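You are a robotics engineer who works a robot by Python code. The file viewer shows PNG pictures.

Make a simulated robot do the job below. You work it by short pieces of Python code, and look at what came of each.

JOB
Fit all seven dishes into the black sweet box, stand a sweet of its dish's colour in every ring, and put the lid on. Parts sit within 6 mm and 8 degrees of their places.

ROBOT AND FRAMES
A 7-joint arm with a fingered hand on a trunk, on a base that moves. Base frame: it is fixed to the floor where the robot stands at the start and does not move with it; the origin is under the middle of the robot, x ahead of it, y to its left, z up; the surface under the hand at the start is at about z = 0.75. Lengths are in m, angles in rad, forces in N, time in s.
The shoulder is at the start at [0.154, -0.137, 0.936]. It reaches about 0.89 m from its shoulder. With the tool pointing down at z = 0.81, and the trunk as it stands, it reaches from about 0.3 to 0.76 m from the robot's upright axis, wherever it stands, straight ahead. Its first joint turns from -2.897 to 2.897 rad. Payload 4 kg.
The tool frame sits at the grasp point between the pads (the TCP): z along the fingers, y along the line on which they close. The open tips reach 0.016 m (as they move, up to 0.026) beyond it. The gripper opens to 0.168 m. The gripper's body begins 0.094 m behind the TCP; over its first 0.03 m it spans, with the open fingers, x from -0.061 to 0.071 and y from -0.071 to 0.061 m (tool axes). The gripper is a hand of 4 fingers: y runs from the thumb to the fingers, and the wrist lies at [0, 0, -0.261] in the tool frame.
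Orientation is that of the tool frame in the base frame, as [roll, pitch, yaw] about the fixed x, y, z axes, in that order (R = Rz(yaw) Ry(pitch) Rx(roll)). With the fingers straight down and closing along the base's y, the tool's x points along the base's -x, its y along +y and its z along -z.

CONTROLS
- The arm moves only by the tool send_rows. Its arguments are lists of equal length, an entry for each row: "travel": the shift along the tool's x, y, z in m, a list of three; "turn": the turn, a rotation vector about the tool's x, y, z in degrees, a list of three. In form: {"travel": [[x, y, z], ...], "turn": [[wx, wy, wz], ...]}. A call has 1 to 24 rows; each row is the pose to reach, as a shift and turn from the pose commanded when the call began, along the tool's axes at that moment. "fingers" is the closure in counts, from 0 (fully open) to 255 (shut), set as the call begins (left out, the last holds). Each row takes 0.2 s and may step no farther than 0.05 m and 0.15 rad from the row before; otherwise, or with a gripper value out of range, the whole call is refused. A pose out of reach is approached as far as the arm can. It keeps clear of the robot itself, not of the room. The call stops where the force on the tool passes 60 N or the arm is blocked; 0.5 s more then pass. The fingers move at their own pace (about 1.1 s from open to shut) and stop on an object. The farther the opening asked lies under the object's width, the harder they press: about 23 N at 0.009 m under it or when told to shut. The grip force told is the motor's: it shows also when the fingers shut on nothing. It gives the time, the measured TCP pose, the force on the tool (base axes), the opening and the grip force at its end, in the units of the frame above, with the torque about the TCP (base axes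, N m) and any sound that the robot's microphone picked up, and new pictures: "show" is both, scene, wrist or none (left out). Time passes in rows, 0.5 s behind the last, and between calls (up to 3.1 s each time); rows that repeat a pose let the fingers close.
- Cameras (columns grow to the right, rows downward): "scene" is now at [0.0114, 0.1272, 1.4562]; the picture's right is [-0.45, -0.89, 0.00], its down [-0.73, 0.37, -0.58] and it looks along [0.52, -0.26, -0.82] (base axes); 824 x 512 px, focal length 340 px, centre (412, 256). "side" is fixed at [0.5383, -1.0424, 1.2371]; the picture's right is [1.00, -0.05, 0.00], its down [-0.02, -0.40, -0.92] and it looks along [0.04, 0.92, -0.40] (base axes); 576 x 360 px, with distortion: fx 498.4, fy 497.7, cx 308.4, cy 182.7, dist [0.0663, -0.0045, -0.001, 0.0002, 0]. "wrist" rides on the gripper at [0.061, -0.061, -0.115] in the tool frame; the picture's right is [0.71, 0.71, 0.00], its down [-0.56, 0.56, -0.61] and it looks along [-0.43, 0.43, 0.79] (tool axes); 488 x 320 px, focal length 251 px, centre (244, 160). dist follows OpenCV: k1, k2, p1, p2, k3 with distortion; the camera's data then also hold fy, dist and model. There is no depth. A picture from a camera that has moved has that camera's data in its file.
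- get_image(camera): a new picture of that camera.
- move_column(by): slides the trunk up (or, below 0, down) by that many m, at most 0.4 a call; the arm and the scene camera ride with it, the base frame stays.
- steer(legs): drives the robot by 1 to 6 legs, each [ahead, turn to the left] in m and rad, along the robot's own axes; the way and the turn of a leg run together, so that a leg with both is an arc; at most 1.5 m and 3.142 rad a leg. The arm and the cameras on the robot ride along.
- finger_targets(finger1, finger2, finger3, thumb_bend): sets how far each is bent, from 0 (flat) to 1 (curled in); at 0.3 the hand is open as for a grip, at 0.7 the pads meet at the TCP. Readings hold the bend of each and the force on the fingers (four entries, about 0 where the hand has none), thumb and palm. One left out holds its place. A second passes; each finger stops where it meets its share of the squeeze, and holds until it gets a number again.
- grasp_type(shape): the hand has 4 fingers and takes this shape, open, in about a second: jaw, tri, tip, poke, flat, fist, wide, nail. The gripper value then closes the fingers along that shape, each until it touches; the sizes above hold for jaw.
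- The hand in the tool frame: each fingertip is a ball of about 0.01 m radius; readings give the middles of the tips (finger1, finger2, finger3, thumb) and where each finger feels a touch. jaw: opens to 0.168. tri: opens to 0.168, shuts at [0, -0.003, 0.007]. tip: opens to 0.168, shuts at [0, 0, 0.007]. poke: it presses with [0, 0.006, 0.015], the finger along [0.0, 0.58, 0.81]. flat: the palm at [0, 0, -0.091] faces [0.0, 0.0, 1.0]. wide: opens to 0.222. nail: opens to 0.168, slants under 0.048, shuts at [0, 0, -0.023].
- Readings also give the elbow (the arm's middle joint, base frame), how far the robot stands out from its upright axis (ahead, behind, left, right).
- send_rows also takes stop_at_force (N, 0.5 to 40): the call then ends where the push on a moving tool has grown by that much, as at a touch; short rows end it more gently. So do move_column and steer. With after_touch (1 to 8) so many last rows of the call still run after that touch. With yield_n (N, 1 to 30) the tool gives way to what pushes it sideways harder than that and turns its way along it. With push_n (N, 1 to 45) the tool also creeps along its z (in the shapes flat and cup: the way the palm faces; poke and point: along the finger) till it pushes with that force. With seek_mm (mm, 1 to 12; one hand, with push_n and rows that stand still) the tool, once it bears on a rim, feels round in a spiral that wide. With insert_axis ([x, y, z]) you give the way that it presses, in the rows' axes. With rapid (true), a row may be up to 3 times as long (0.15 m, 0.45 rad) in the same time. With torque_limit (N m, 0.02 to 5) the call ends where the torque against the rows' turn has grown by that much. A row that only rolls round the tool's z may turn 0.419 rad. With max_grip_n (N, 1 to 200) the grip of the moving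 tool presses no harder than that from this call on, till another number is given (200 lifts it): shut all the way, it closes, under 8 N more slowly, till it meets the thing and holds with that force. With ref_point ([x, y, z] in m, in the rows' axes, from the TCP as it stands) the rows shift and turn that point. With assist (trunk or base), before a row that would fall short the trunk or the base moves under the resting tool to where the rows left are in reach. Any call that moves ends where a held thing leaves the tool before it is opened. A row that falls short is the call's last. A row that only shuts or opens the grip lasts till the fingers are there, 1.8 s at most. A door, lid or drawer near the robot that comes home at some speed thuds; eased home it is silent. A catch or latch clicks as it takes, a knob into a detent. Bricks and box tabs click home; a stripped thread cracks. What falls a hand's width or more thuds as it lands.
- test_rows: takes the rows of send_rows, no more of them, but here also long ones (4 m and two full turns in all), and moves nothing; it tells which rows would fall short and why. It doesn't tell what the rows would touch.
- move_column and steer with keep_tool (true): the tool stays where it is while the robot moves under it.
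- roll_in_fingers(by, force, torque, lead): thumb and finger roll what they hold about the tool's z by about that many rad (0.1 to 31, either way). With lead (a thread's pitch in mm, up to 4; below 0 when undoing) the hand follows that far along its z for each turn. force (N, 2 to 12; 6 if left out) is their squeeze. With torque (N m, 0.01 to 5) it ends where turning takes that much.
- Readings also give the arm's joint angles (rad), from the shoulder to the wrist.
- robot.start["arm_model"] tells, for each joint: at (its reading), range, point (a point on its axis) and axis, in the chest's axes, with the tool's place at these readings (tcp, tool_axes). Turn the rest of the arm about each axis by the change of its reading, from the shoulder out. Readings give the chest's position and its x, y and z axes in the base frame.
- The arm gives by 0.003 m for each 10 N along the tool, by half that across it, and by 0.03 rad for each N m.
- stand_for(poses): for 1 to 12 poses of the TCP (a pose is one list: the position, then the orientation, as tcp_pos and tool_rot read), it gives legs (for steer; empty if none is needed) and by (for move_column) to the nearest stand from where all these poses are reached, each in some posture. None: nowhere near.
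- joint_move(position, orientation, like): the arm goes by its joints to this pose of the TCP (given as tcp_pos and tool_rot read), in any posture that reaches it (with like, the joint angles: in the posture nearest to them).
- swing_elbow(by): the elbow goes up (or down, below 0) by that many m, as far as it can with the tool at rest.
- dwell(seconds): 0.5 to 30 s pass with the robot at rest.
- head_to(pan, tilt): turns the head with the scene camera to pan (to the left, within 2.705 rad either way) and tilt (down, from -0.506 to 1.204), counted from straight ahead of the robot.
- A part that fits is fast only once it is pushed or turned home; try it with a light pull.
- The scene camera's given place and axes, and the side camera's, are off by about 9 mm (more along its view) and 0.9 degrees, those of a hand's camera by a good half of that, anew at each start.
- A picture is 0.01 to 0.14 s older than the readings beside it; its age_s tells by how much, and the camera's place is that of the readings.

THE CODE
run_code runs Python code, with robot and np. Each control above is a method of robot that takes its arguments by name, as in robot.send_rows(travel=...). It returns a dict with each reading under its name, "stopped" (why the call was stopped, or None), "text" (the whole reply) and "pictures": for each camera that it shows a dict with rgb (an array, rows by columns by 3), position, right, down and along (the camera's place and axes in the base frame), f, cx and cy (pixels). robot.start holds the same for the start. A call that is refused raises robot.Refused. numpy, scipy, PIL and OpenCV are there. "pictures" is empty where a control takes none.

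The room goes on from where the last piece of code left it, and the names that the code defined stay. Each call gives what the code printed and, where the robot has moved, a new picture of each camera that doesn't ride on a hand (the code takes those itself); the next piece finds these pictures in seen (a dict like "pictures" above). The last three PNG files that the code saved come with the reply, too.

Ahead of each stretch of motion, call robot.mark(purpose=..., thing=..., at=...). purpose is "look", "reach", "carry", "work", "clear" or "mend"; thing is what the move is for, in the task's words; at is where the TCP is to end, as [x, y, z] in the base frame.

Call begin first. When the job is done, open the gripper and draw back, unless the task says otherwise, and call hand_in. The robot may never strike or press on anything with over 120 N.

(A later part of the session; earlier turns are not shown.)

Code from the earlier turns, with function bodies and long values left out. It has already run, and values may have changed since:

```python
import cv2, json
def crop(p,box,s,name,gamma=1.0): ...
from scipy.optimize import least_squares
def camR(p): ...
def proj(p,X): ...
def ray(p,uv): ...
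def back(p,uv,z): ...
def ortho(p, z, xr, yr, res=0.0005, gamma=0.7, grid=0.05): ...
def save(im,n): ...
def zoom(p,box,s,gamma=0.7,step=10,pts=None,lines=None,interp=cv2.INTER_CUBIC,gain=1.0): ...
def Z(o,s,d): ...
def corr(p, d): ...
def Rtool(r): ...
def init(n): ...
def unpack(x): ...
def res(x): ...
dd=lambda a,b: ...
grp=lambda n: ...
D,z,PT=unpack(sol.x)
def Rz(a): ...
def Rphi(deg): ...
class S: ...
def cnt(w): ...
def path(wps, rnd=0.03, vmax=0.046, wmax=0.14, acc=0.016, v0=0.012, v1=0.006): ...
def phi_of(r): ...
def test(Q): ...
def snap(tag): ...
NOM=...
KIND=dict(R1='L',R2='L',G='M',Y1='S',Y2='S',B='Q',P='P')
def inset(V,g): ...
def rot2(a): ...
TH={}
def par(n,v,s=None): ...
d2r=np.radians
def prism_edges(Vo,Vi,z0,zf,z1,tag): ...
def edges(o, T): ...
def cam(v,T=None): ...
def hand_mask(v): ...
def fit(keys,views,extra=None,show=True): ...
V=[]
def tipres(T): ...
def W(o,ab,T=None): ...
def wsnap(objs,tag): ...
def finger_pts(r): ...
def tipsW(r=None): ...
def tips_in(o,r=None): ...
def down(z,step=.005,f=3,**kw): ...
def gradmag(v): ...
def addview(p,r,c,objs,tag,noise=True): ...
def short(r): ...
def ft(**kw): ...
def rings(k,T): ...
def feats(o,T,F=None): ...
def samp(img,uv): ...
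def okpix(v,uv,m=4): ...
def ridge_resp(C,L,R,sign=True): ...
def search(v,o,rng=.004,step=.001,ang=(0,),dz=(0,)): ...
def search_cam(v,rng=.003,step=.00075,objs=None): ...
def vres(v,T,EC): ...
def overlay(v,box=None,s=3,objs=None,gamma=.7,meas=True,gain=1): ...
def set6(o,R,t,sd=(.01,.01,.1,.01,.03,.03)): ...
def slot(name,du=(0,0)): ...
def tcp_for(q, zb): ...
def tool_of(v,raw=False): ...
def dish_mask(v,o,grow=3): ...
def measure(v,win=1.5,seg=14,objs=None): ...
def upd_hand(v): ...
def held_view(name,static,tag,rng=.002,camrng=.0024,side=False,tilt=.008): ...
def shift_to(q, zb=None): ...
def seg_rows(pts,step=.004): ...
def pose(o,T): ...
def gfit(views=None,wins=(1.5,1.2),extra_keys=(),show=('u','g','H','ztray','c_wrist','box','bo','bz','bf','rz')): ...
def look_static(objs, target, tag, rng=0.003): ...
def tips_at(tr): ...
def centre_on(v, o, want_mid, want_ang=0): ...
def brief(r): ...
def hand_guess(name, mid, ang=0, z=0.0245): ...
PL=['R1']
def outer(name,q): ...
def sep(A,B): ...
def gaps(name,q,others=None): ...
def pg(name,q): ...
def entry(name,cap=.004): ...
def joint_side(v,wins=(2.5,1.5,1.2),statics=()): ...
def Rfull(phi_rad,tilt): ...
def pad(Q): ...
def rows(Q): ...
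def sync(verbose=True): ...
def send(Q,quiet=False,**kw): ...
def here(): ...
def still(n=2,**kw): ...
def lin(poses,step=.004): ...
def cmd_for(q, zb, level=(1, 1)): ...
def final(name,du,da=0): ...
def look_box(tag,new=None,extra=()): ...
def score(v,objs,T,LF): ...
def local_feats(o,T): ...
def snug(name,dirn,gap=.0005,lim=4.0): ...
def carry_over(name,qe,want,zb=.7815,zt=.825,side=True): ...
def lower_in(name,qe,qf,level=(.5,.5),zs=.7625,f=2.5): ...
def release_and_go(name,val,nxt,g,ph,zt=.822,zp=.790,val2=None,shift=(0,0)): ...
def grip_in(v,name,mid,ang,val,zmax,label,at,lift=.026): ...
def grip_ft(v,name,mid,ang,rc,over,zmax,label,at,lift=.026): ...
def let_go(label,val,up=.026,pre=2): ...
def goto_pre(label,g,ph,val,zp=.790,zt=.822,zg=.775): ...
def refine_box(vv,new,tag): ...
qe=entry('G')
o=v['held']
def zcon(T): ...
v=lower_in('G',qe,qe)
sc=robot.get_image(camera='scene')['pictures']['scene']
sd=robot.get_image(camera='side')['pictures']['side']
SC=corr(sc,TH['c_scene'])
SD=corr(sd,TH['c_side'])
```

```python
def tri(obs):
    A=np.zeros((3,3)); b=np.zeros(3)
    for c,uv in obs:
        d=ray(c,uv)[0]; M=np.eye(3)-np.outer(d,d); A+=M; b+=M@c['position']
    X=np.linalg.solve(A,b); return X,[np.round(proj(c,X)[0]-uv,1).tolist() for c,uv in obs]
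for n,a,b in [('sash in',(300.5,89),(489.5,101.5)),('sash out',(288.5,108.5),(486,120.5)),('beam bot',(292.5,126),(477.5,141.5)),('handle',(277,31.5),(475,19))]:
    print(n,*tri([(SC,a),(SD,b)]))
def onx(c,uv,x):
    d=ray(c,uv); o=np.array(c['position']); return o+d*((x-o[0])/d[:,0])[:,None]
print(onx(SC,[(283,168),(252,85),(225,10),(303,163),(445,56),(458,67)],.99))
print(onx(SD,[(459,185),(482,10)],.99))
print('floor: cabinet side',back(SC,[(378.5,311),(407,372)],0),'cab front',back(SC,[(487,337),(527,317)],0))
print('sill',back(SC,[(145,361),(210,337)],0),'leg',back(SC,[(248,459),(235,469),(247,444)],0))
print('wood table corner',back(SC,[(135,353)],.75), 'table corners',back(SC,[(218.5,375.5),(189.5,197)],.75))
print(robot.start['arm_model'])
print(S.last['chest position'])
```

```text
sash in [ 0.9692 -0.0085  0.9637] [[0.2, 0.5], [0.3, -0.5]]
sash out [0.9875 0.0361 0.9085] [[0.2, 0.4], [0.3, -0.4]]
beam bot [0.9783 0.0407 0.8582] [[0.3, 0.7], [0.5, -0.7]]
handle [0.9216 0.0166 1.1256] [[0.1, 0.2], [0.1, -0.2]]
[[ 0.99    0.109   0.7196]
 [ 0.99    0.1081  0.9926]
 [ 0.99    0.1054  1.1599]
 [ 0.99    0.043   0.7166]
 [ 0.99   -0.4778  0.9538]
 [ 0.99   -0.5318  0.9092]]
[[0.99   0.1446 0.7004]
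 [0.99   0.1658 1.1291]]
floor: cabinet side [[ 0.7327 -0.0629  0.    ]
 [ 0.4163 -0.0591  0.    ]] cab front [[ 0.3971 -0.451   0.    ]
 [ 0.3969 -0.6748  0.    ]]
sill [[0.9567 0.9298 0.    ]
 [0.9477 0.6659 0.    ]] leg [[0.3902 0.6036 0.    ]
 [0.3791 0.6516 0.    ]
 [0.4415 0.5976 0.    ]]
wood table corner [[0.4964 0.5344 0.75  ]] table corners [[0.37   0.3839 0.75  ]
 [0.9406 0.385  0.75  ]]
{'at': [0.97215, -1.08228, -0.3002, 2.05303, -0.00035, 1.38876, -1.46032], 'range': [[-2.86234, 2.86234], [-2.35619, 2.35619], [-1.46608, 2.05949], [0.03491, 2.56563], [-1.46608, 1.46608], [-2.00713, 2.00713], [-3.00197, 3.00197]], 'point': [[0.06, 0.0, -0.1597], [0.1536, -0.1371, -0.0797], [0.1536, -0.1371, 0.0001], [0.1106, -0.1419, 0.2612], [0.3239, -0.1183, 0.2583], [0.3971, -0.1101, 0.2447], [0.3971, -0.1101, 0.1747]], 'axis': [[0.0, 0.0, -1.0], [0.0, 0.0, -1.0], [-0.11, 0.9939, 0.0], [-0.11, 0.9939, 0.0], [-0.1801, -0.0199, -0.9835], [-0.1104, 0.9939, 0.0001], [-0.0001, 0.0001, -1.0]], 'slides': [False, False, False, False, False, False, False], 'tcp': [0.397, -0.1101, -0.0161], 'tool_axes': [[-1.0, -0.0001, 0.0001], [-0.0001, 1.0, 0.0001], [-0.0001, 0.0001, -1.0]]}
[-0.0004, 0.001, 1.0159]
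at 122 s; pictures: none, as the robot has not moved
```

```python
SW={k:np.r_[PT[k][:2],.7532 if PT[k][2]>.769 else .75] for k in PT if k[0]=='s'}
SS=np.array([.012,.019,.002])  # radius, height, fillet
_th=np.linspace(0,2*np.pi,72,endpoint=False)
def cyl_pts(p,s,R=None):
    a,h,f=s; pr=[(a-f+f*np.cos(t),f-f*np.sin(t)) for t in np.linspace(0,np.pi/2,4)]; pr+= [(r_,h-z_) for r_,z_ in pr]
    X=np.concatenate([np.c_[r_*np.cos(_th),r_*np.sin(_th),np.full(72,z_)] for r_,z_ in pr])
    return (X if R is None else X@R.T)+p
ND=np.c_[np.cos(np.linspace(0,2*np.pi,32,endpoint=False)),np.sin(np.linspace(0,2*np.pi,32,endpoint=False))]
def cyl_meas(v,c,p,s,win,R=None,mask=None,thr=4):
    uv=proj(c,cyl_pts(p,s,R)); hull=cv2.convexHull(uv.astype(np.float32))[:,0].astype(float); hull=np.r_[hull,hull[:1]]
    L=np.r_[0,np.cumsum(np.linalg.norm(np.diff(hull,axis=0),axis=1))]; n=int(np.clip(L[-1]/4,14,40)); cen=hull.mean(0); M=[]
    at=lambda t: np.stack([np.interp(t%L[-1],L,hull[:,j]) for j in (0,1)],-1)
    mk=v['mask'] if mask is None else mask; H_,W_=mk.shape
    for t in np.arange(n)*L[-1]/n:
        P=at(t+np.linspace(-1.3,1.3,5)); d=P[-1]-P[0]; d/=np.linalg.norm(d); nn=np.array([d[1],-d[0]]); nn*=np.sign(nn@(P[2]-cen))
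        q=np.array([P[2]+nn*k for k in (-win-1,0,win+1)])
        if q.min()<1.5 or q[:,0].max()>W_-1.5 or q[:,1].max()>H_-1.5 or mk[q[:,1].astype(int),q[:,0].astype(int)].any(): continue
        of=np.arange(-win-2,win+2.01,.125); pr=samp(v['img'],P[None]+of[:,None,None]*nn).mean(1)
        f=lambda x: np.stack([np.interp(x,of,pr[:,ch]) for ch in range(3)],-1)
        oo=np.arange(-win,win+.01,.125); D=f(oo+.6)-f(oo-.6); g=np.linalg.norm(D-.6*D.mean(1,keepdims=True),axis=1)
        pk=[i for i in range(1,len(g)-1) if g[i]>=g[i-1] and g[i]>g[i+1] and g[i]>thr]
        if not pk: continue
        i=max(pk,key=lambda i:np.sqrt(g[i])*np.exp(-(oo[i]/win)**2/2))
        M.append((nn,(uv@nn).max()+oo[i],P[2]+oo[i]*nn,min(g[i]/15,1)**.5))
    return [np.array([m[j] for m in M]) for j in range(4)] if M else None
def cyl_res(c,p,s,M,R=None):
    if M is None: return np.zeros(0)
    return ((proj(c,cyl_pts(p,s,R))@M[0].T).max(0)-M[1])*M[3]/.35
rob=lambda e: np.sign(e)*np.sqrt(2*np.log1p(e*e/2))
def cyl_draw(v,c,p,s,M=None,half=40,sc=6,R=None,gamma=.6):
    uv=proj(c,cyl_pts(p,s,R)); m=uv.mean(0); H_,W_=v['mask'].shape
    x0=int(np.clip(m[0]-half,0,W_-2*half)); y0=int(np.clip(m[1]-half,0,H_-2*half))
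    hull=cv2.convexHull(uv.astype(np.float32))[:,0]; im=zoom(c,(x0,y0,x0+2*half,y0+2*half),sc,gamma,0,lines=[np.r_[hull,hull[:1]]])
    if M is not None:
        for q in M[2]: cv2.circle(im,tuple(((q-[x0,y0])*sc).astype(int).tolist()),2,(255,255,0),-1)
    return im
def cyl_search(v,c,p,s,rng=.005,step=.001,R=None,mask=None):
    best=(-1,p); mk=v['mask'] if mask is None else mask; H_,W_=mk.shape
    for dx in np.arange(-rng,rng+1e-9,step):
        for dy in np.arange(-rng,rng+1e-9,step):
            q=p+[dx,dy,0]; uv=proj(c,cyl_pts(q,s,R)[::2]); P=uv[(uv@ND.T).argmax(0)]
            ok=(P.min(1)>3)&(P[:,0]<W_-3)&(P[:,1]<H_-3); ok[ok]=~mk[P[ok,1].astype(int),P[ok,0].astype(int)]
            if ok.sum()<6: continue
            D=samp(v['img'],(P+1.2*ND)[ok][None])[0]-samp(v['img'],(P-1.2*ND)[ok][None])[0]
            sc_=np.sqrt(np.linalg.norm(D-.7*D.mean(1,keepdims=True),axis=1)).sum()/(ok.sum()+3)
            if sc_>best[0]: best=(sc_,q)
    return best[1]
vsc=addview(sc,S.last,'c_scene',[],'scene7'); V.pop(); vsd=V[43]
obs=[('sG1',V[38]),('sG1',V[39]),('sG1',vsd),('sG1',vsc),('sY1',vsd),('sY1',vsc),('sY2',vsd),('sY2',vsc),('sP1',vsd),('sP1',vsc),('sR4',vsd),('sR4',vsc)]
P0=[cyl_search(v_,cam(v_),SW[k],SS,.004) for k,v_ in obs]
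for wn in (2.5,1.5,1.2):
    Ms=[cyl_meas(v_,cam(v_),p_,SS,wn) for (k,v_),p_ in zip(obs,P0)]
    def f(x): return np.concatenate([rob(cyl_res(cam(v_),np.r_[x[3+2*i:5+2*i],P0[i][2]],x[:3],Ms[i])) for i,(k,v_) in enumerate(obs)]+[(x[:3]-[.012,.019,.002])/[.002,.003,.001]])
    s_=least_squares(f,np.r_[SS,np.concatenate([p_[:2] for p_ in P0])],x_scale=.001); SS=s_.x[:3]; P0=[np.r_[s_.x[3+2*i:5+2*i],P0[i][2]] for i in range(len(obs))]
print(SS,np.sqrt(np.mean(s_.fun**2)))
for (k,v_),p_ in zip(obs,P0): print(k,v_['tag'],p_,((p_-SW[k])*1000).round(1))
ims=[cyl_draw(v_,cam(v_),p_,SS,M_,*((40,6) if v_['c']=='c_wrist' else (12,20))) for (k,v_),p_,M_ in zip(obs,P0,Ms)]
save(np.vstack([np.hstack(ims[:3]),np.hstack(ims[3:6])]),'a.png')
```

```text
[0.0124 0.0223 0.003 ] 0.6736806619119132
sG1 G pre [0.7674 0.0125 0.7532] [-1.9  1.4  0. ]
sG1 G lifted [0.7669 0.0119 0.7532] [-2.5  0.9  0. ]
sG1 side box7 [0.7668 0.0048 0.7532] [-2.5 -6.2  0. ]
sG1 scene7 [0.7655 0.011  0.7532] [-3.8 -0.   0. ]
sY1 side box7 [ 0.6335 -0.1434  0.75  ] [-2.2 -6.9  0. ]
sY1 scene7 [ 0.6324 -0.1357  0.75  ] [-3.4  0.8  0. ]
sY2 side box7 [ 0.8584 -0.177   0.75  ] [-3.3 -5.5  0. ]
sY2 scene7 [ 0.8573 -0.1709  0.75  ] [-4.4  0.6  0. ]
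sP1 side box7 [0.8283 0.08   0.7532] [-2.7 -6.9  0. ]
sP1 scene7 [0.8275 0.0871 0.7532] [-3.5  0.2  0. ]
sR4 side box7 [0.867  0.0241 0.7532] [-3.2 -5.7  0. ]
sR4 scene7 [0.866  0.0302 0.7532] [-4.3  0.4  0. ]
at 122 s; pictures: a.png
```

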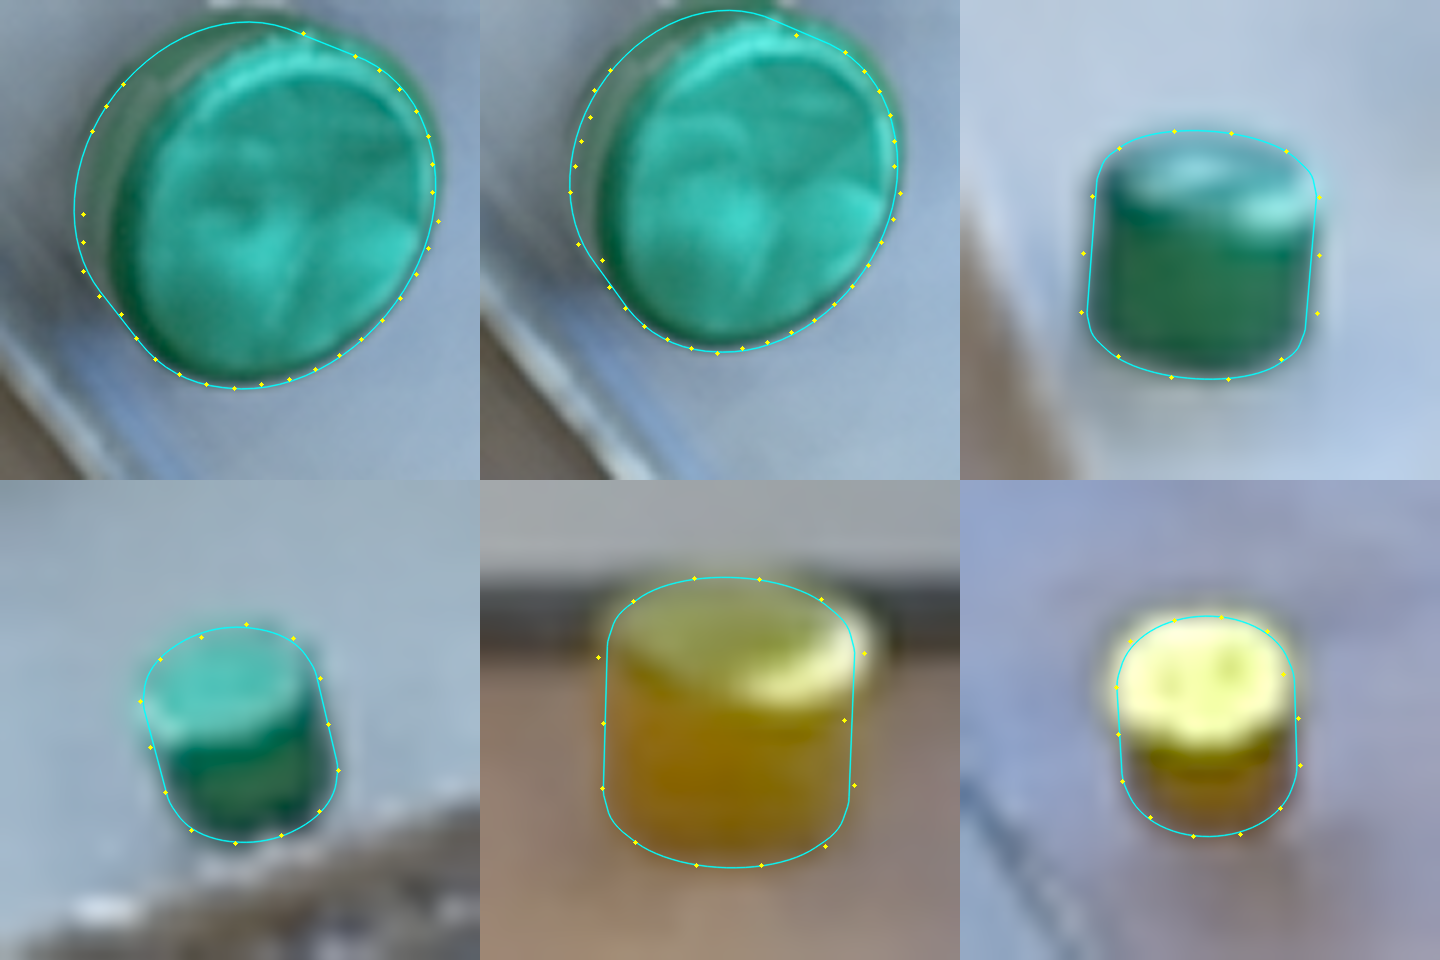

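```python
save(zoom(SD,(0,180,260,360),5,.4,20),'a.png')
ims=[zoom(cam(V[i]),(0,130,488,320),3,.4,20) for i in (27,32)]
save(np.vstack(ims),'b.png')
ims=[zoom(cam(V[i]),(0,130,488,320),3,.4,20) for i in (0,42)]
save(np.vstack(ims),'c.png')
```

```text
at 122 s; pictures: a.png, b.png, c.png
```

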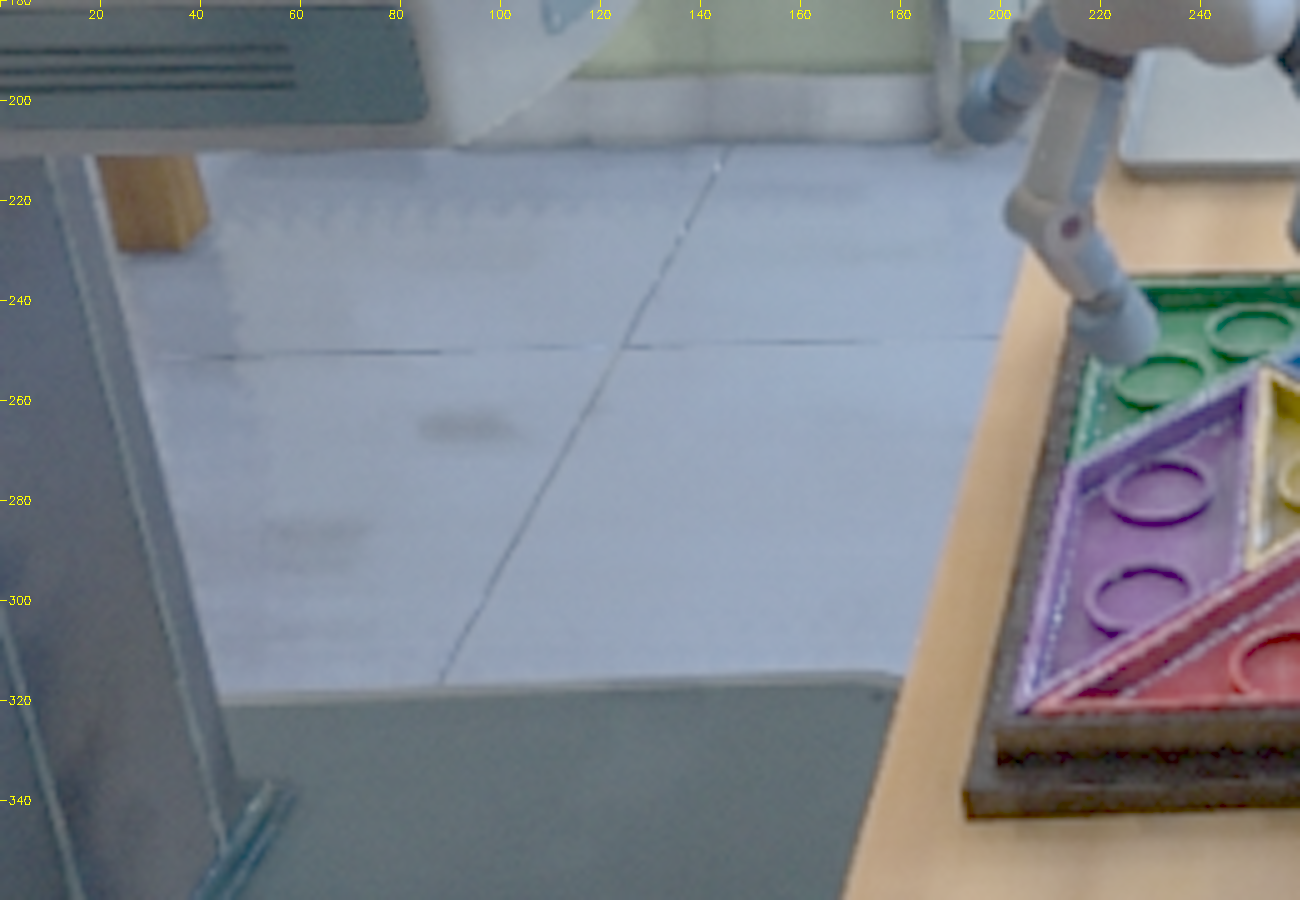

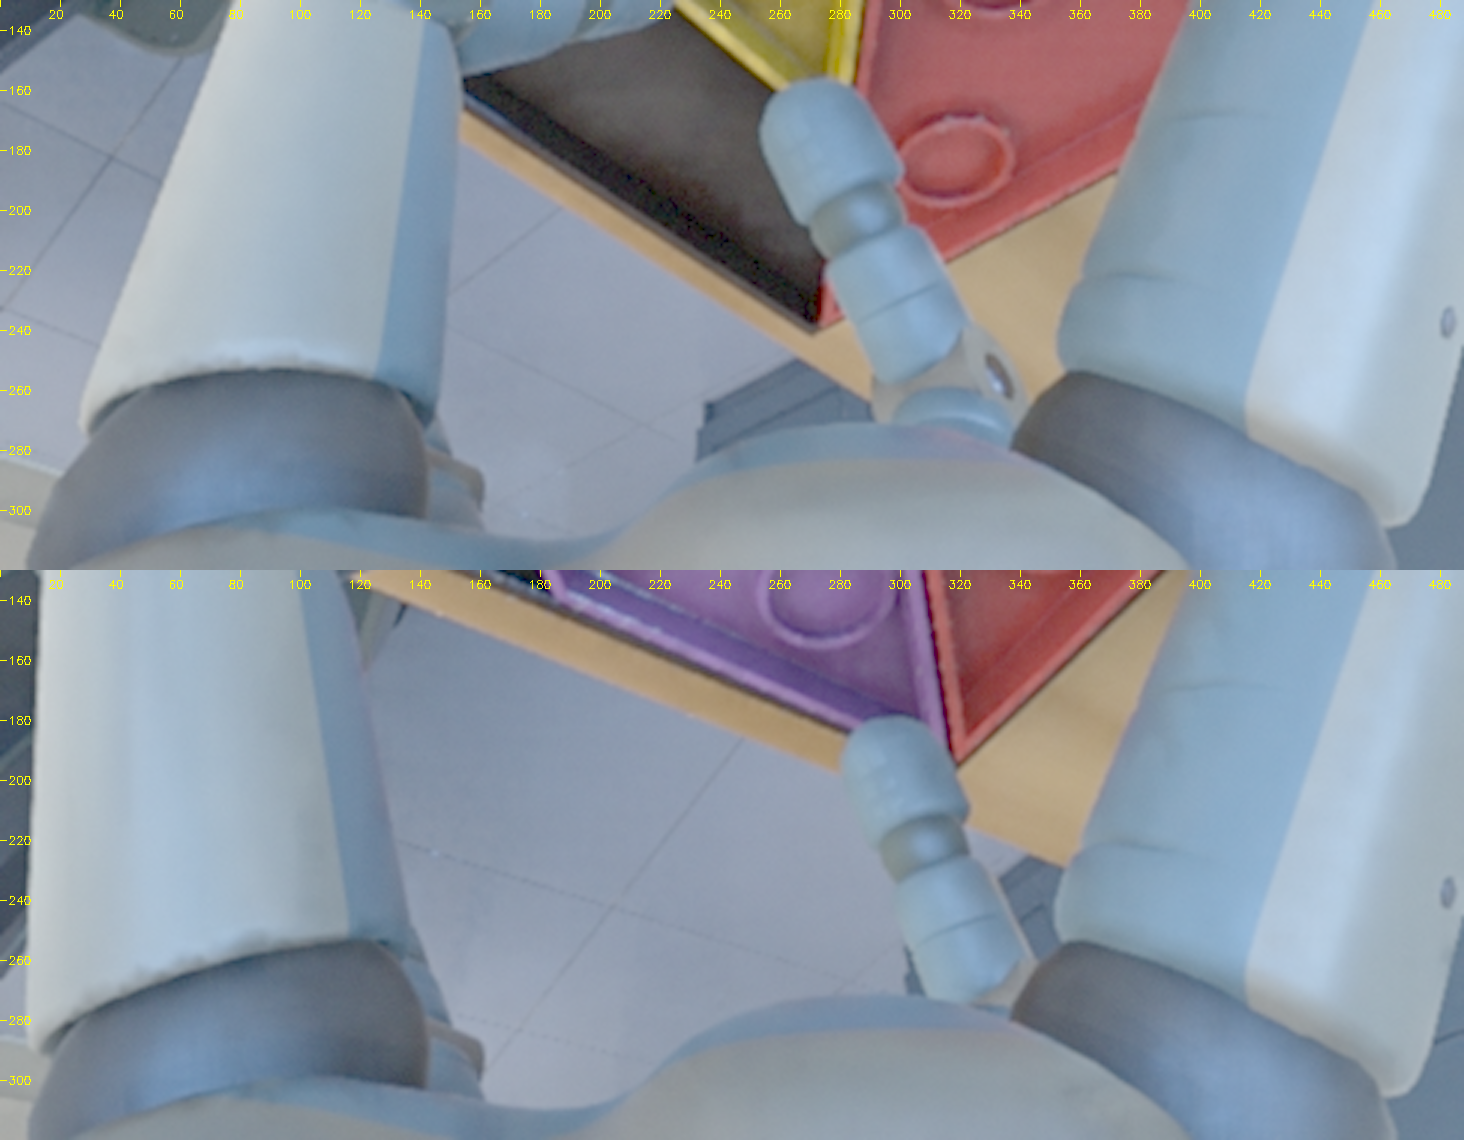

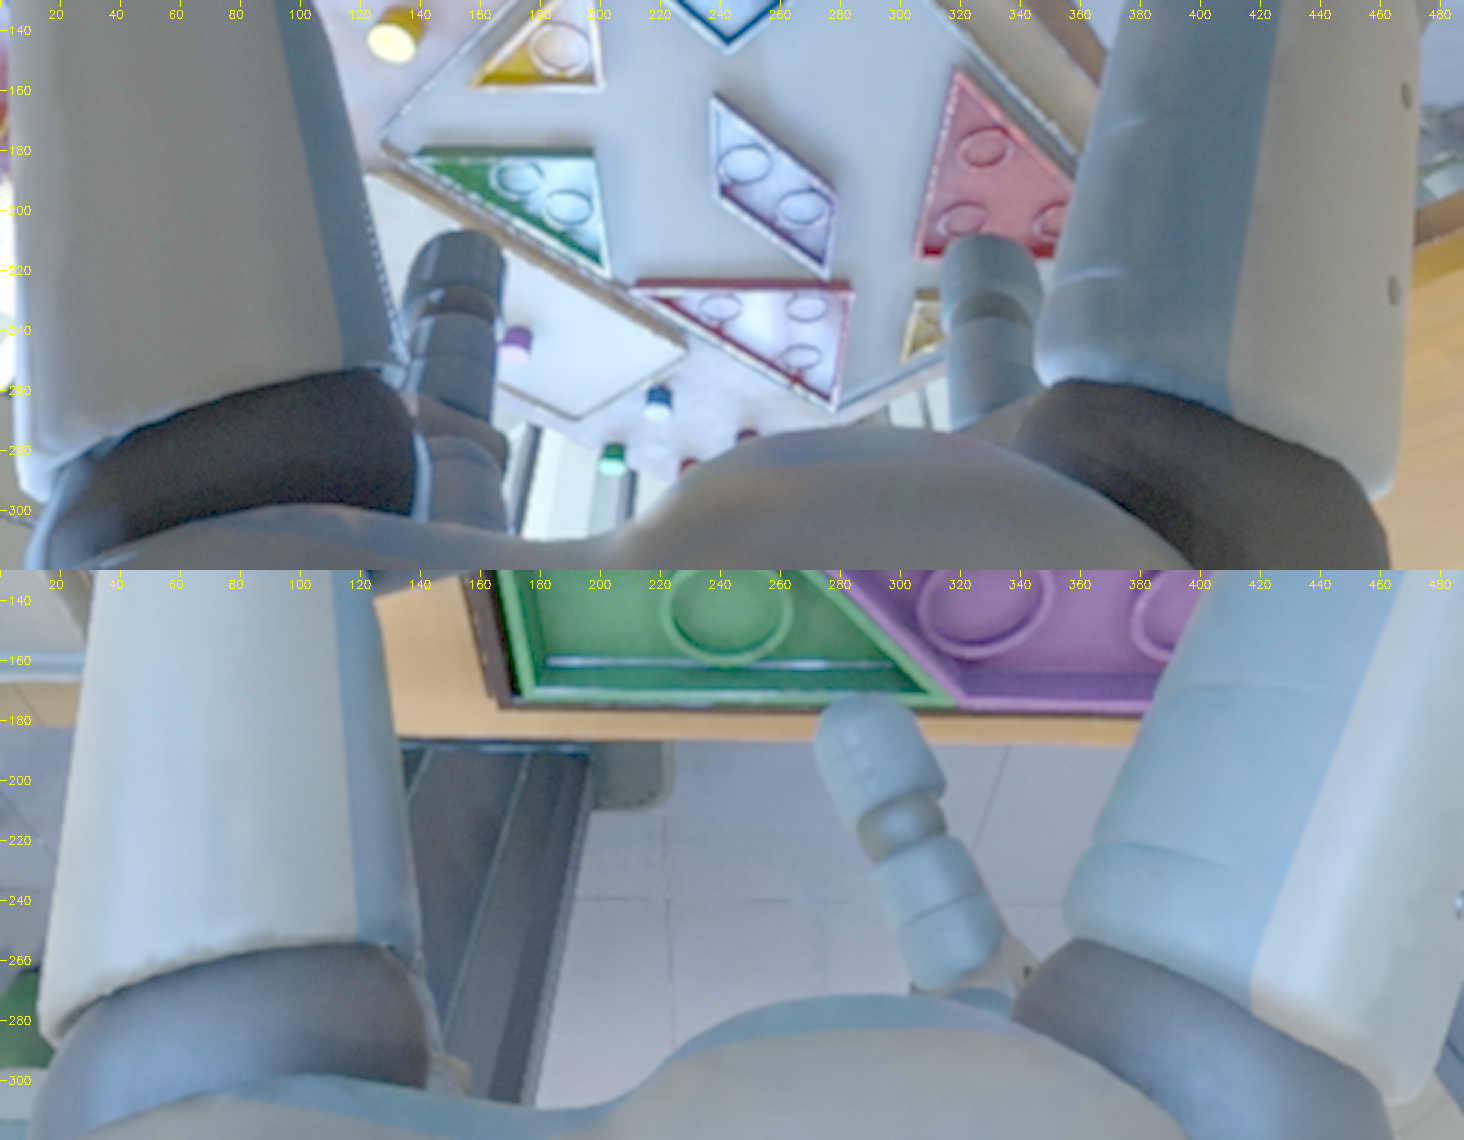

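```python
SS=np.array([.0122,.021,.0027])
for k in sorted(SW):
    ps=[cyl_search(v_,cam(v_),SW[k]+d_,SS,.003) for v_,d_ in ((vsd,[-.003,-.006,0]),(vsc,[-.003,0,0]))]
    for wn in (1.5,1.2):
        Ms=[cyl_meas(v_,cam(v_),p_,SS,wn) for v_,p_ in zip((vsd,vsc),ps)]
        s_=least_squares(lambda x: np.concatenate([rob(cyl_res(cam(v_),x,SS,M_)) for v_,M_ in zip((vsd,vsc),Ms)]+[(x-SW[k])/.01]),ps[1],x_scale=.001); ps=[s_.x,s_.x]
    print(k,s_.x.round(4),((s_.x-SW[k])*1000).round(1),[0 if M_ is None else len(M_[0]) for M_ in Ms],np.sqrt(np.mean(s_.fun**2)).round(2))
    SW[k+'t']=s_.x
SWT={k[:-1]:SW.pop(k) for k in list(SW) if k.endswith('t')}
def ony(c,uv,y):
    d=ray(c,uv); o=np.array(c['position']); return o+d*((y-o[1])/d[:,1])[:,None]
print('platform underside',ony(SD,[(20,211),(90,209)],-.17),'column front',ony(SD,[(19,212),(47,335)],.08))
RG={}
for o in PL:
    for i,q in enumerate(rings(KIND[o],TH)): RG['%s%s'%(o,'abc'[i])]=(o,q)
ringp=lambda k: W(RG[k][0]+'@b',RG[k][1])[:2]
def wall_d(p):
    best=1
    for o in PL:
        Vv=inset(NOM[KIND[o]]*TH['u'],TH['g'][0]+.0015)@rot2(TH[o+'@b'][2]).T+TH[o+'@b'][:2]
        for a,b in zip(Vv,np.roll(Vv,-1,0)):
            t=np.clip((p-a)@(b-a)/((b-a)@(b-a)),0,1); best=min(best,np.linalg.norm(p-a-t*(b-a))-.0015)
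    return best
for k in RG:
    c=ringp(k); row=[]
    for a in range(0,180,10):
        d=np.array([np.cos(d2r(a)),np.sin(d2r(a))]); row.append(min(wall_d(c+sg*rr*d) for sg in(-1,1) for rr in(.022,.026)))
    print(k,c.round(4),' '.join('%d:%.0f'%(a,w*1000) for a,w in zip(range(0,180,10),row)))
```

```text
sB [0.8174 0.2291 0.7479] [-1.3  0.1 -2.1] [10, 14] 0.71
sG1 [0.7682 0.0105 0.7513] [-1.1 -0.5 -1.9] [14, 14] 0.77
sG2 [0.9219 0.2657 0.747 ] [-0.8  0.7 -3. ] [14, 14] 0.73
sP1 [0.8299 0.0869 0.7513] [-1.1 -0.  -1.9] [14, 14] 0.86
sP2 [0.812  0.3364 0.7468] [-1.4 -0.3 -3.2] [13, 14] 0.78
sR1 [ 0.771  -0.1806  0.748 ] [-1.1 -0.8 -2. ] [14, 14] 0.84
sR2 [ 0.7812 -0.13    0.748 ] [-0.9  0.5 -2. ] [10, 14] 0.59
sR3 [ 0.8344 -0.0757  0.7518] [-0.8  0.7 -1.4] [12, 14] 0.64
sR4 [0.8689 0.0297 0.7513] [-1.3 -0.1 -1.9] [14, 14] 0.67
sR5 [0.9287 0.0891 0.7474] [-0.6  0.2 -2.6] [14, 14] 0.64
sR6 [0.8918 0.3385 0.7473] [-0.9  0.5 -2.7] [13, 14] 0.72
sY1 [ 0.6346 -0.1368  0.7475] [-1.1 -0.3 -2.5] [14, 14] 0.78
sY2 [ 0.8597 -0.1717  0.7486] [-2.  -0.2 -1.4] [11, 14] 0.67
platform underside [[ 0.0484 -0.17    0.8015]
 [ 0.1715 -0.17    0.8033]] column front [[-0.0951  0.08    0.6736]
 [-0.1009  0.08    0.3055]]
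R1a [ 0.4919 -0.4418] 0:12 10:15 20:12 30:8 40:5 50:1 60:-1 70:0 80:-1 90:-1 100:-1 110:0 120:-1 130:1 140:4 150:5 160:7 170:9
R1b [ 0.5862 -0.4413] 0:12 10:9 20:7 30:5 40:4 50:1 60:-1 70:0 80:-1 90:-1 100:-1 110:0 120:-1 130:1 140:4 150:8 160:12 170:15
R1c [ 0.5388 -0.3937] 0:11 10:8 20:6 30:5 40:4 50:4 60:5 70:6 80:8 90:11 100:8 110:6 120:5 130:4 140:4 150:5 160:6 170:8
R2a [ 0.6338 -0.3921] 0:-1 10:-1 20:0 30:-1 40:1 50:4 60:5 70:6 80:9 90:12 100:15 110:13 120:8 130:5 140:1 150:-1 160:0 170:-0
R2b [ 0.6327 -0.2977] 0:-1 10:-1 20:0 30:-1 40:1 50:4 60:8 70:12 80:16 90:12 100:9 110:7 120:5 130:4 140:1 150:-1 160:0 170:-0
R2c [ 0.5854 -0.3455] 0:11 10:9 20:6 30:5 40:4 50:4 60:4 70:6 80:8 90:11 100:9 110:6 120:5 130:4 140:4 150:4 160:6 170:8
Y2a [ 0.5971 -0.2485] 0:3 10:-0 20:-1 30:-0 40:-1 50:-1 60:-1 70:-0 80:-1 90:-1 100:-1 110:-1 120:-1 130:-1 140:-1 150:-0 160:-0 170:-0
Y1a [ 0.5018 -0.3479] 0:-1 10:-1 20:-1 30:-1 40:-1 50:-1 60:-0 70:-0 80:-0 90:3 100:-0 110:-1 120:-0 130:-1 140:-1 150:-1 160:-0 170:-1
Pa [ 0.4475 -0.4067] 0:0 10:0 20:2 30:4 40:6 50:9 60:12 70:7 80:3 90:0 100:-0 110:-1 120:-1 130:-0 140:-0 150:-1 160:-1 170:-0
Pb [ 0.4474 -0.35  ] 0:0 10:0 20:2 30:4 40:6 50:9 60:12 70:7 80:3 90:0 100:-0 110:-1 120:-0 130:-0 140:-0 150:-0 160:-1 170:-0
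Ba [ 0.5376 -0.2878] 0:20 10:18 20:15 30:14 40:13 50:13 60:13 70:15 80:17 90:20 100:18 110:15 120:14 130:13 140:13 150:13 160:15 170:17
Ga [ 0.4426 -0.2836] 0:-1 10:-1 20:0 30:-1 40:1 50:4 60:8 70:12 80:10 90:7 100:4 110:2 120:-0 130:-1 140:-1 150:-1 160:0 170:-1
Gb [ 0.4718 -0.2536] 0:6 10:10 20:13 30:8 40:5 50:1 60:-1 70:0 80:-1 90:-1 100:-1 110:0 120:-1 130:-1 140:-1 150:-0 160:1 170:4
at 122 s; pictures: none, as the robot has not moved
```

```python
for k in SW: SW[k][:2]=SWT[k][:2]
ims=[]; obs=[]
for i,v_ in enumerate(V):
    if v_['c']!='c_wrist': continue
    c=cam(v_)
    for k in SW:
        X=SW[k]+[0,0,.01]; dep=(X-c['position'])@c['along']
        if not .05<dep<.42: continue
        uv=proj(c,X)[0]
        if 8<uv[0]<480 and 8<uv[1]<262 and not v_['mask'][int(uv[1]),int(uv[0])]:
            p_=cyl_search(v_,c,SW[k]-[0,0,.001],SS,.004); M_=cyl_meas(v_,c,p_,SS,2)
            if M_ is not None and len(M_[0])>=8:
                print(i,v_['tag'],k,round(dep,3),uv.round(0),len(M_[0]),((p_-SW[k])*1000).round(1)); obs.append((k,v_,p_)); ims.append(cyl_draw(v_,c,p_,SS,M_,40,4))
while len(ims)%4: ims.append(ims[0]*0)
save(np.vstack([np.hstack(ims[i:i+4]) for i in range(0,len(ims),4)]),'a.png')
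save(np.hstack([ortho(SC,.760,(.70,.98),(-.28,.40),.0007),]),'b.png')
save(ortho(SD,.760,(.70,.98),(-.28,.40),.0007),'c.png')
```

```text
14 R2 pre sB 0.228 [148. 225.] 24 [-1. -1. -1.]
15 R2 lifted sB 0.234 [156. 209.] 25 [ 1. -1. -1.]
15 R2 lifted sP2 0.278 [241. 254.] 17 [ 1. -2. -1.]
17 R2 placed sR1 0.328 [242. 244.] 17 [ 0. -1. -1.]
17 R2 placed sR2 0.354 [262. 262.] 11 [-1. -2. -1.]
21 Y2 over sY1 0.157 [412.  65.] 20 [-2. -1. -1.]
22 Y1 pre sY1 0.218 [239. 214.] 26 [-1.  2. -1.]
23 Y1 lifted sY1 0.228 [242. 206.] 25 [-1.  2. -1.]
38 G pre sG1 0.128 [337.  36.] 34 [ 0.  0. -1.]
39 G lifted sG1 0.136 [327.  30.] 33 [-1.  0. -1.]
39 G lifted sY1 0.26 [295. 242.] 12 [ 0.  4. -1.]
at 122 s; pictures: a.png, b.png, c.png
```

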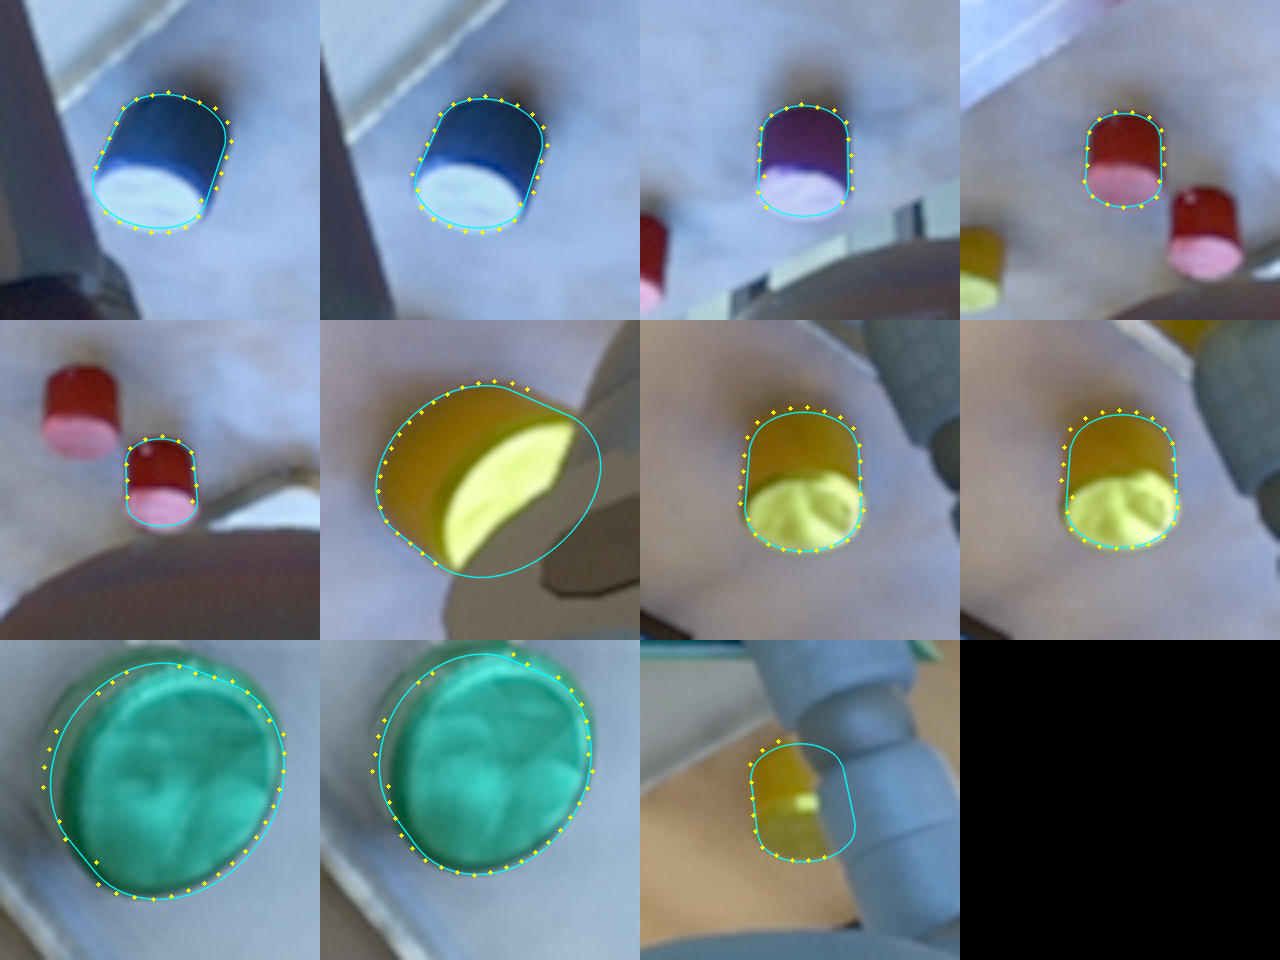

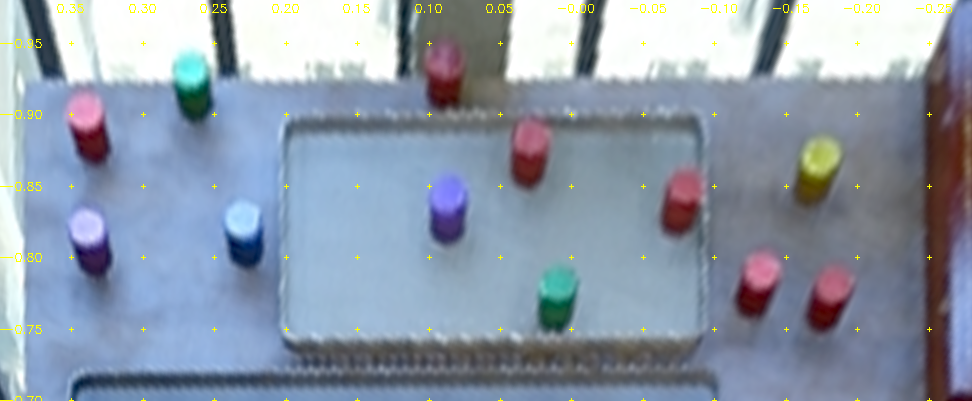

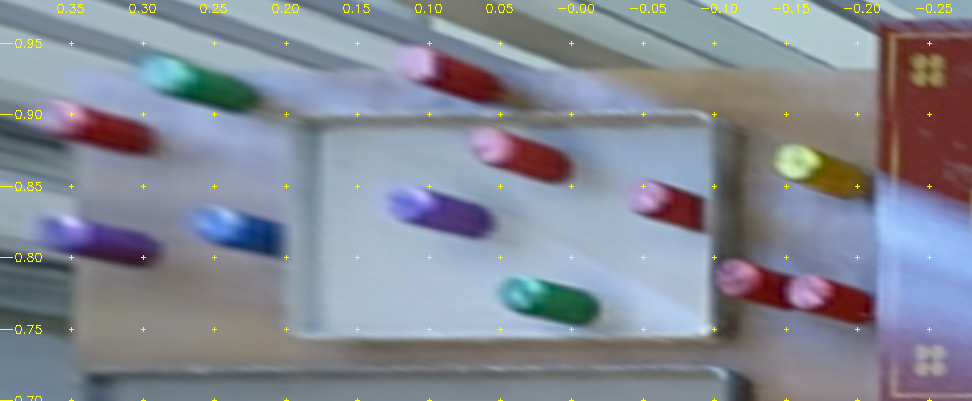

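```python
obs2=[o_ for o_ in obs if not(o_[0]=='sY1' and o_[1]['tag']=='G lifted')]
P0=[o_[2] for o_ in obs2]; SS=np.array([.0128,.022,.002])
for wn in (2,1.5,1.2):
    Ms=[cyl_meas(v_,cam(v_),p_,SS,wn) for (k,v_,_),p_ in zip(obs2,P0)]
    def f(x): return np.concatenate([rob(cyl_res(cam(v_),np.r_[x[3+2*i:5+2*i],P0[i][2]],x[:3],Ms[i])) for i,(k,v_,_) in enumerate(obs2)]+[(x[:3]-[.0125,.021,.002])/[.002,.003,.001]])
    s_=least_squares(f,np.r_[SS,np.concatenate([p_[:2] for p_ in P0])],x_scale=.001); SS=s_.x[:3]; P0=[np.r_[s_.x[3+2*i:5+2*i],P0[i][2]] for i in range(len(obs2))]
print(SS,np.sqrt(np.mean(s_.fun**2)))
for (k,v_,_),p_ in zip(obs2,P0): print(k,v_['tag'],p_,((p_-SW[k])*1000).round(1))
ims=[cyl_draw(v_,cam(v_),p_,SS,M_,40,6) for (k,v_,_),p_,M_ in zip(obs2,P0,Ms)]
save(np.vstack([np.hstack([ims[0],ims[2],ims[5]]),np.hstack([ims[6],ims[8],ims[9]])]),'a.png')
```

```text
[0.013  0.0206 0.0021] 0.6929070211333231
sB R2 pre [0.817  0.2289 0.749 ] [-0.4 -0.1 -1. ]
sB R2 lifted [0.8191 0.2286 0.749 ] [ 1.7 -0.4 -1. ]
sP2 R2 lifted [0.8135 0.3353 0.749 ] [ 1.5 -1.1 -1. ]
sR1 R2 placed [ 0.7709 -0.1809  0.749 ] [-0.1 -0.3 -1. ]
sR2 R2 placed [ 0.7808 -0.1314  0.749 ] [-0.4 -1.4 -1. ]
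sY1 Y2 over [ 0.634  -0.1368  0.749 ] [-0.6 -0.  -1. ]
sY1 Y1 pre [ 0.6331 -0.1347  0.749 ] [-1.5  2.1 -1. ]
sY1 Y1 lifted [ 0.6331 -0.1352  0.749 ] [-1.6  1.5 -1. ]
sG1 G pre [0.7681 0.012  0.7522] [-0.1  1.5 -1. ]
sG1 G lifted [0.7675 0.0116 0.7522] [-0.7  1.  -1. ]
at 122 s; pictures: a.png
```

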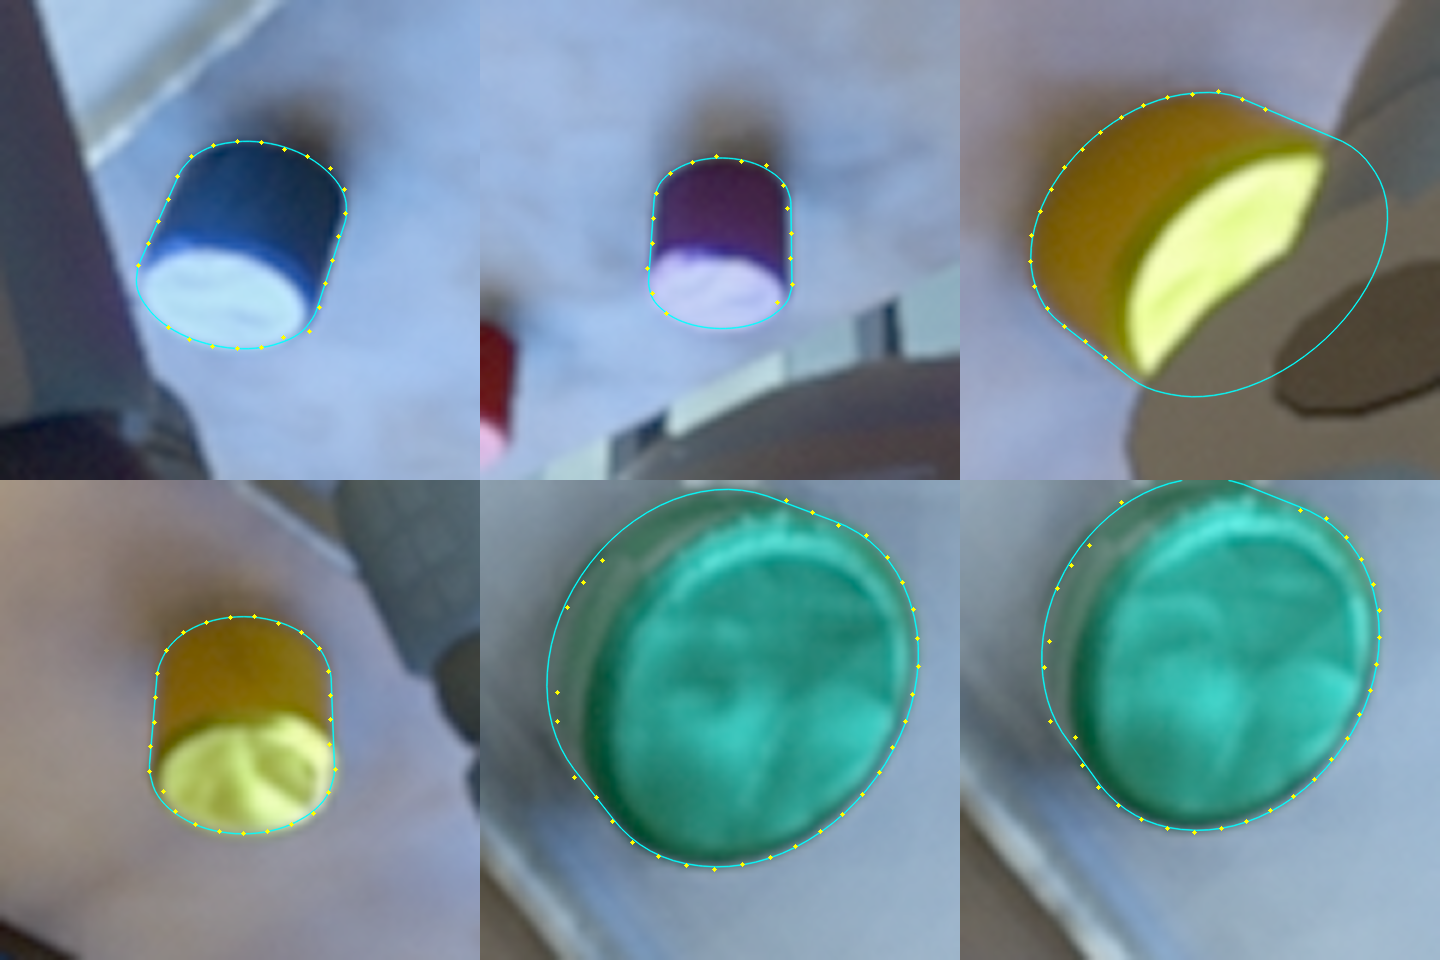

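```python
for k in SW: SW[k][2]=.7522 if SW[k][2]>.751 else .749
SW['sY1'][:2]=[.6337,-.136]
COL=dict(R='red',Y='yellow',G='green',P='purple',B='blue'); nm=lambda k: COL[k[1]]+' sweet'
ZH=.022   # sweet's bottom below the TCP
def with_tilt(Q,t1,a=.15,b=.8):
    Q=np.array(Q); P=np.vstack([np.r_[S.p,d2r(S.phi)],Q[:,:4]]); s=np.cumsum(np.linalg.norm(np.diff(P[:,:3],axis=0),axis=1)); s/=s[-1]
    w=np.clip((s-a)/(b-a),0,1); w=w*w*(3-2*w); return np.c_[Q[:,:4],S.tilt+np.outer(w,np.array(t1)-S.tilt)]
def hop(p1,ph,tilt=(0,0),zt=.826,up=.0,v0=.012,v1=.005):
    d=np.array(p1[:2])-S.p[:2]; d/=np.linalg.norm(d); w=[]
    if up: w.append((S.p+[0,0,up],S.phi,.008))
    w+=[(np.r_[S.p[:2]+d*.02,zt],S.phi+.06*(ph-S.phi),.02),(np.r_[np.array(p1[:2])-d*.008,zt],ph,.03),(np.array(p1),ph)]
    return with_tilt(path(w,v0=v0,v1=v1),tilt)
def fit_sweet(v,p,R=None,rng=.004,mask=None,wins=(2.5,1.5,1.2)):
    c=cam(v); p=cyl_search(v,c,p,SS,rng,rng/4,R,mask) if rng else p.copy()
    for wn in wins:
        M=cyl_meas(v,c,p,SS,wn,R,mask)
        s_=least_squares(lambda x: rob(cyl_res(c,np.r_[x,p[2]],SS,M,R)),p[:2],x_scale=.001); p=np.r_[s_.x,p[2]]
    return p,M,float(np.sqrt(np.mean(s_.fun**2)))
def sweet_look(k,rng=.004,fn='a.png'):
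    v=wsnap([],k+' look'); p,M,e=fit_sweet(v,SW[k],rng=rng); Rt,tt=tool_of(v)
    print(k,'at',p.round(4),'moved',((p-SW[k])*1000).round(1),'in tool',((Rt.T@(p+[0,0,.015]-tt))*1000).round(1),'n',len(M[0]),'rms %.2f'%e,'tool-cmd',((tt-S.p)*1000).round(1))
    v['sw']=p; v['rel']=p-tt; 
    save(np.hstack([zoom(v['p'],(0,0,488,320),2,.6,0),cyl_draw(v,cam(v),p,SS,M,40,8)]),fn); return v
g=SW['sY1']; robot.mark(purpose='reach',thing='yellow sweet',at=[g[0],g[1],g[2]+ZH])
r=send(hop([g[0],g[1],g[2]+ZH+.021],-168),fingers=198); short(r)
v=sweet_look('sY1')
```

```text
t 124.7 stop  tcp [0.6335, -0.1375, 0.7917] err mm [-0.2 -1.5 -0.3] phi -167.97/-168.00 F [-1.0, 0.7, 0.4] w 0.0369 ff [0.1, 0.0, 0.0, 0.0]
  tips [[0.1241, 0.0008, -0.0121], [0.0006, 0.0284, 0.0066], [-0.1237, -0.0003, -0.0123], [-0.0005, -0.0274, 0.0073]] bend [0.05, 0.61, 0.05, 0.61] touch None M [-0.04, -0.03, 0.0] meanF None
sY1 at [ 0.6342 -0.1347  0.749 ] moved [0.5 1.3 0. ] in tool [ 3.  -1.  27.7] n 23 rms 0.79 tool-cmd [-2.3 -0.1 -0.3]
at 125 s; pictures: scene, side, a.png
```

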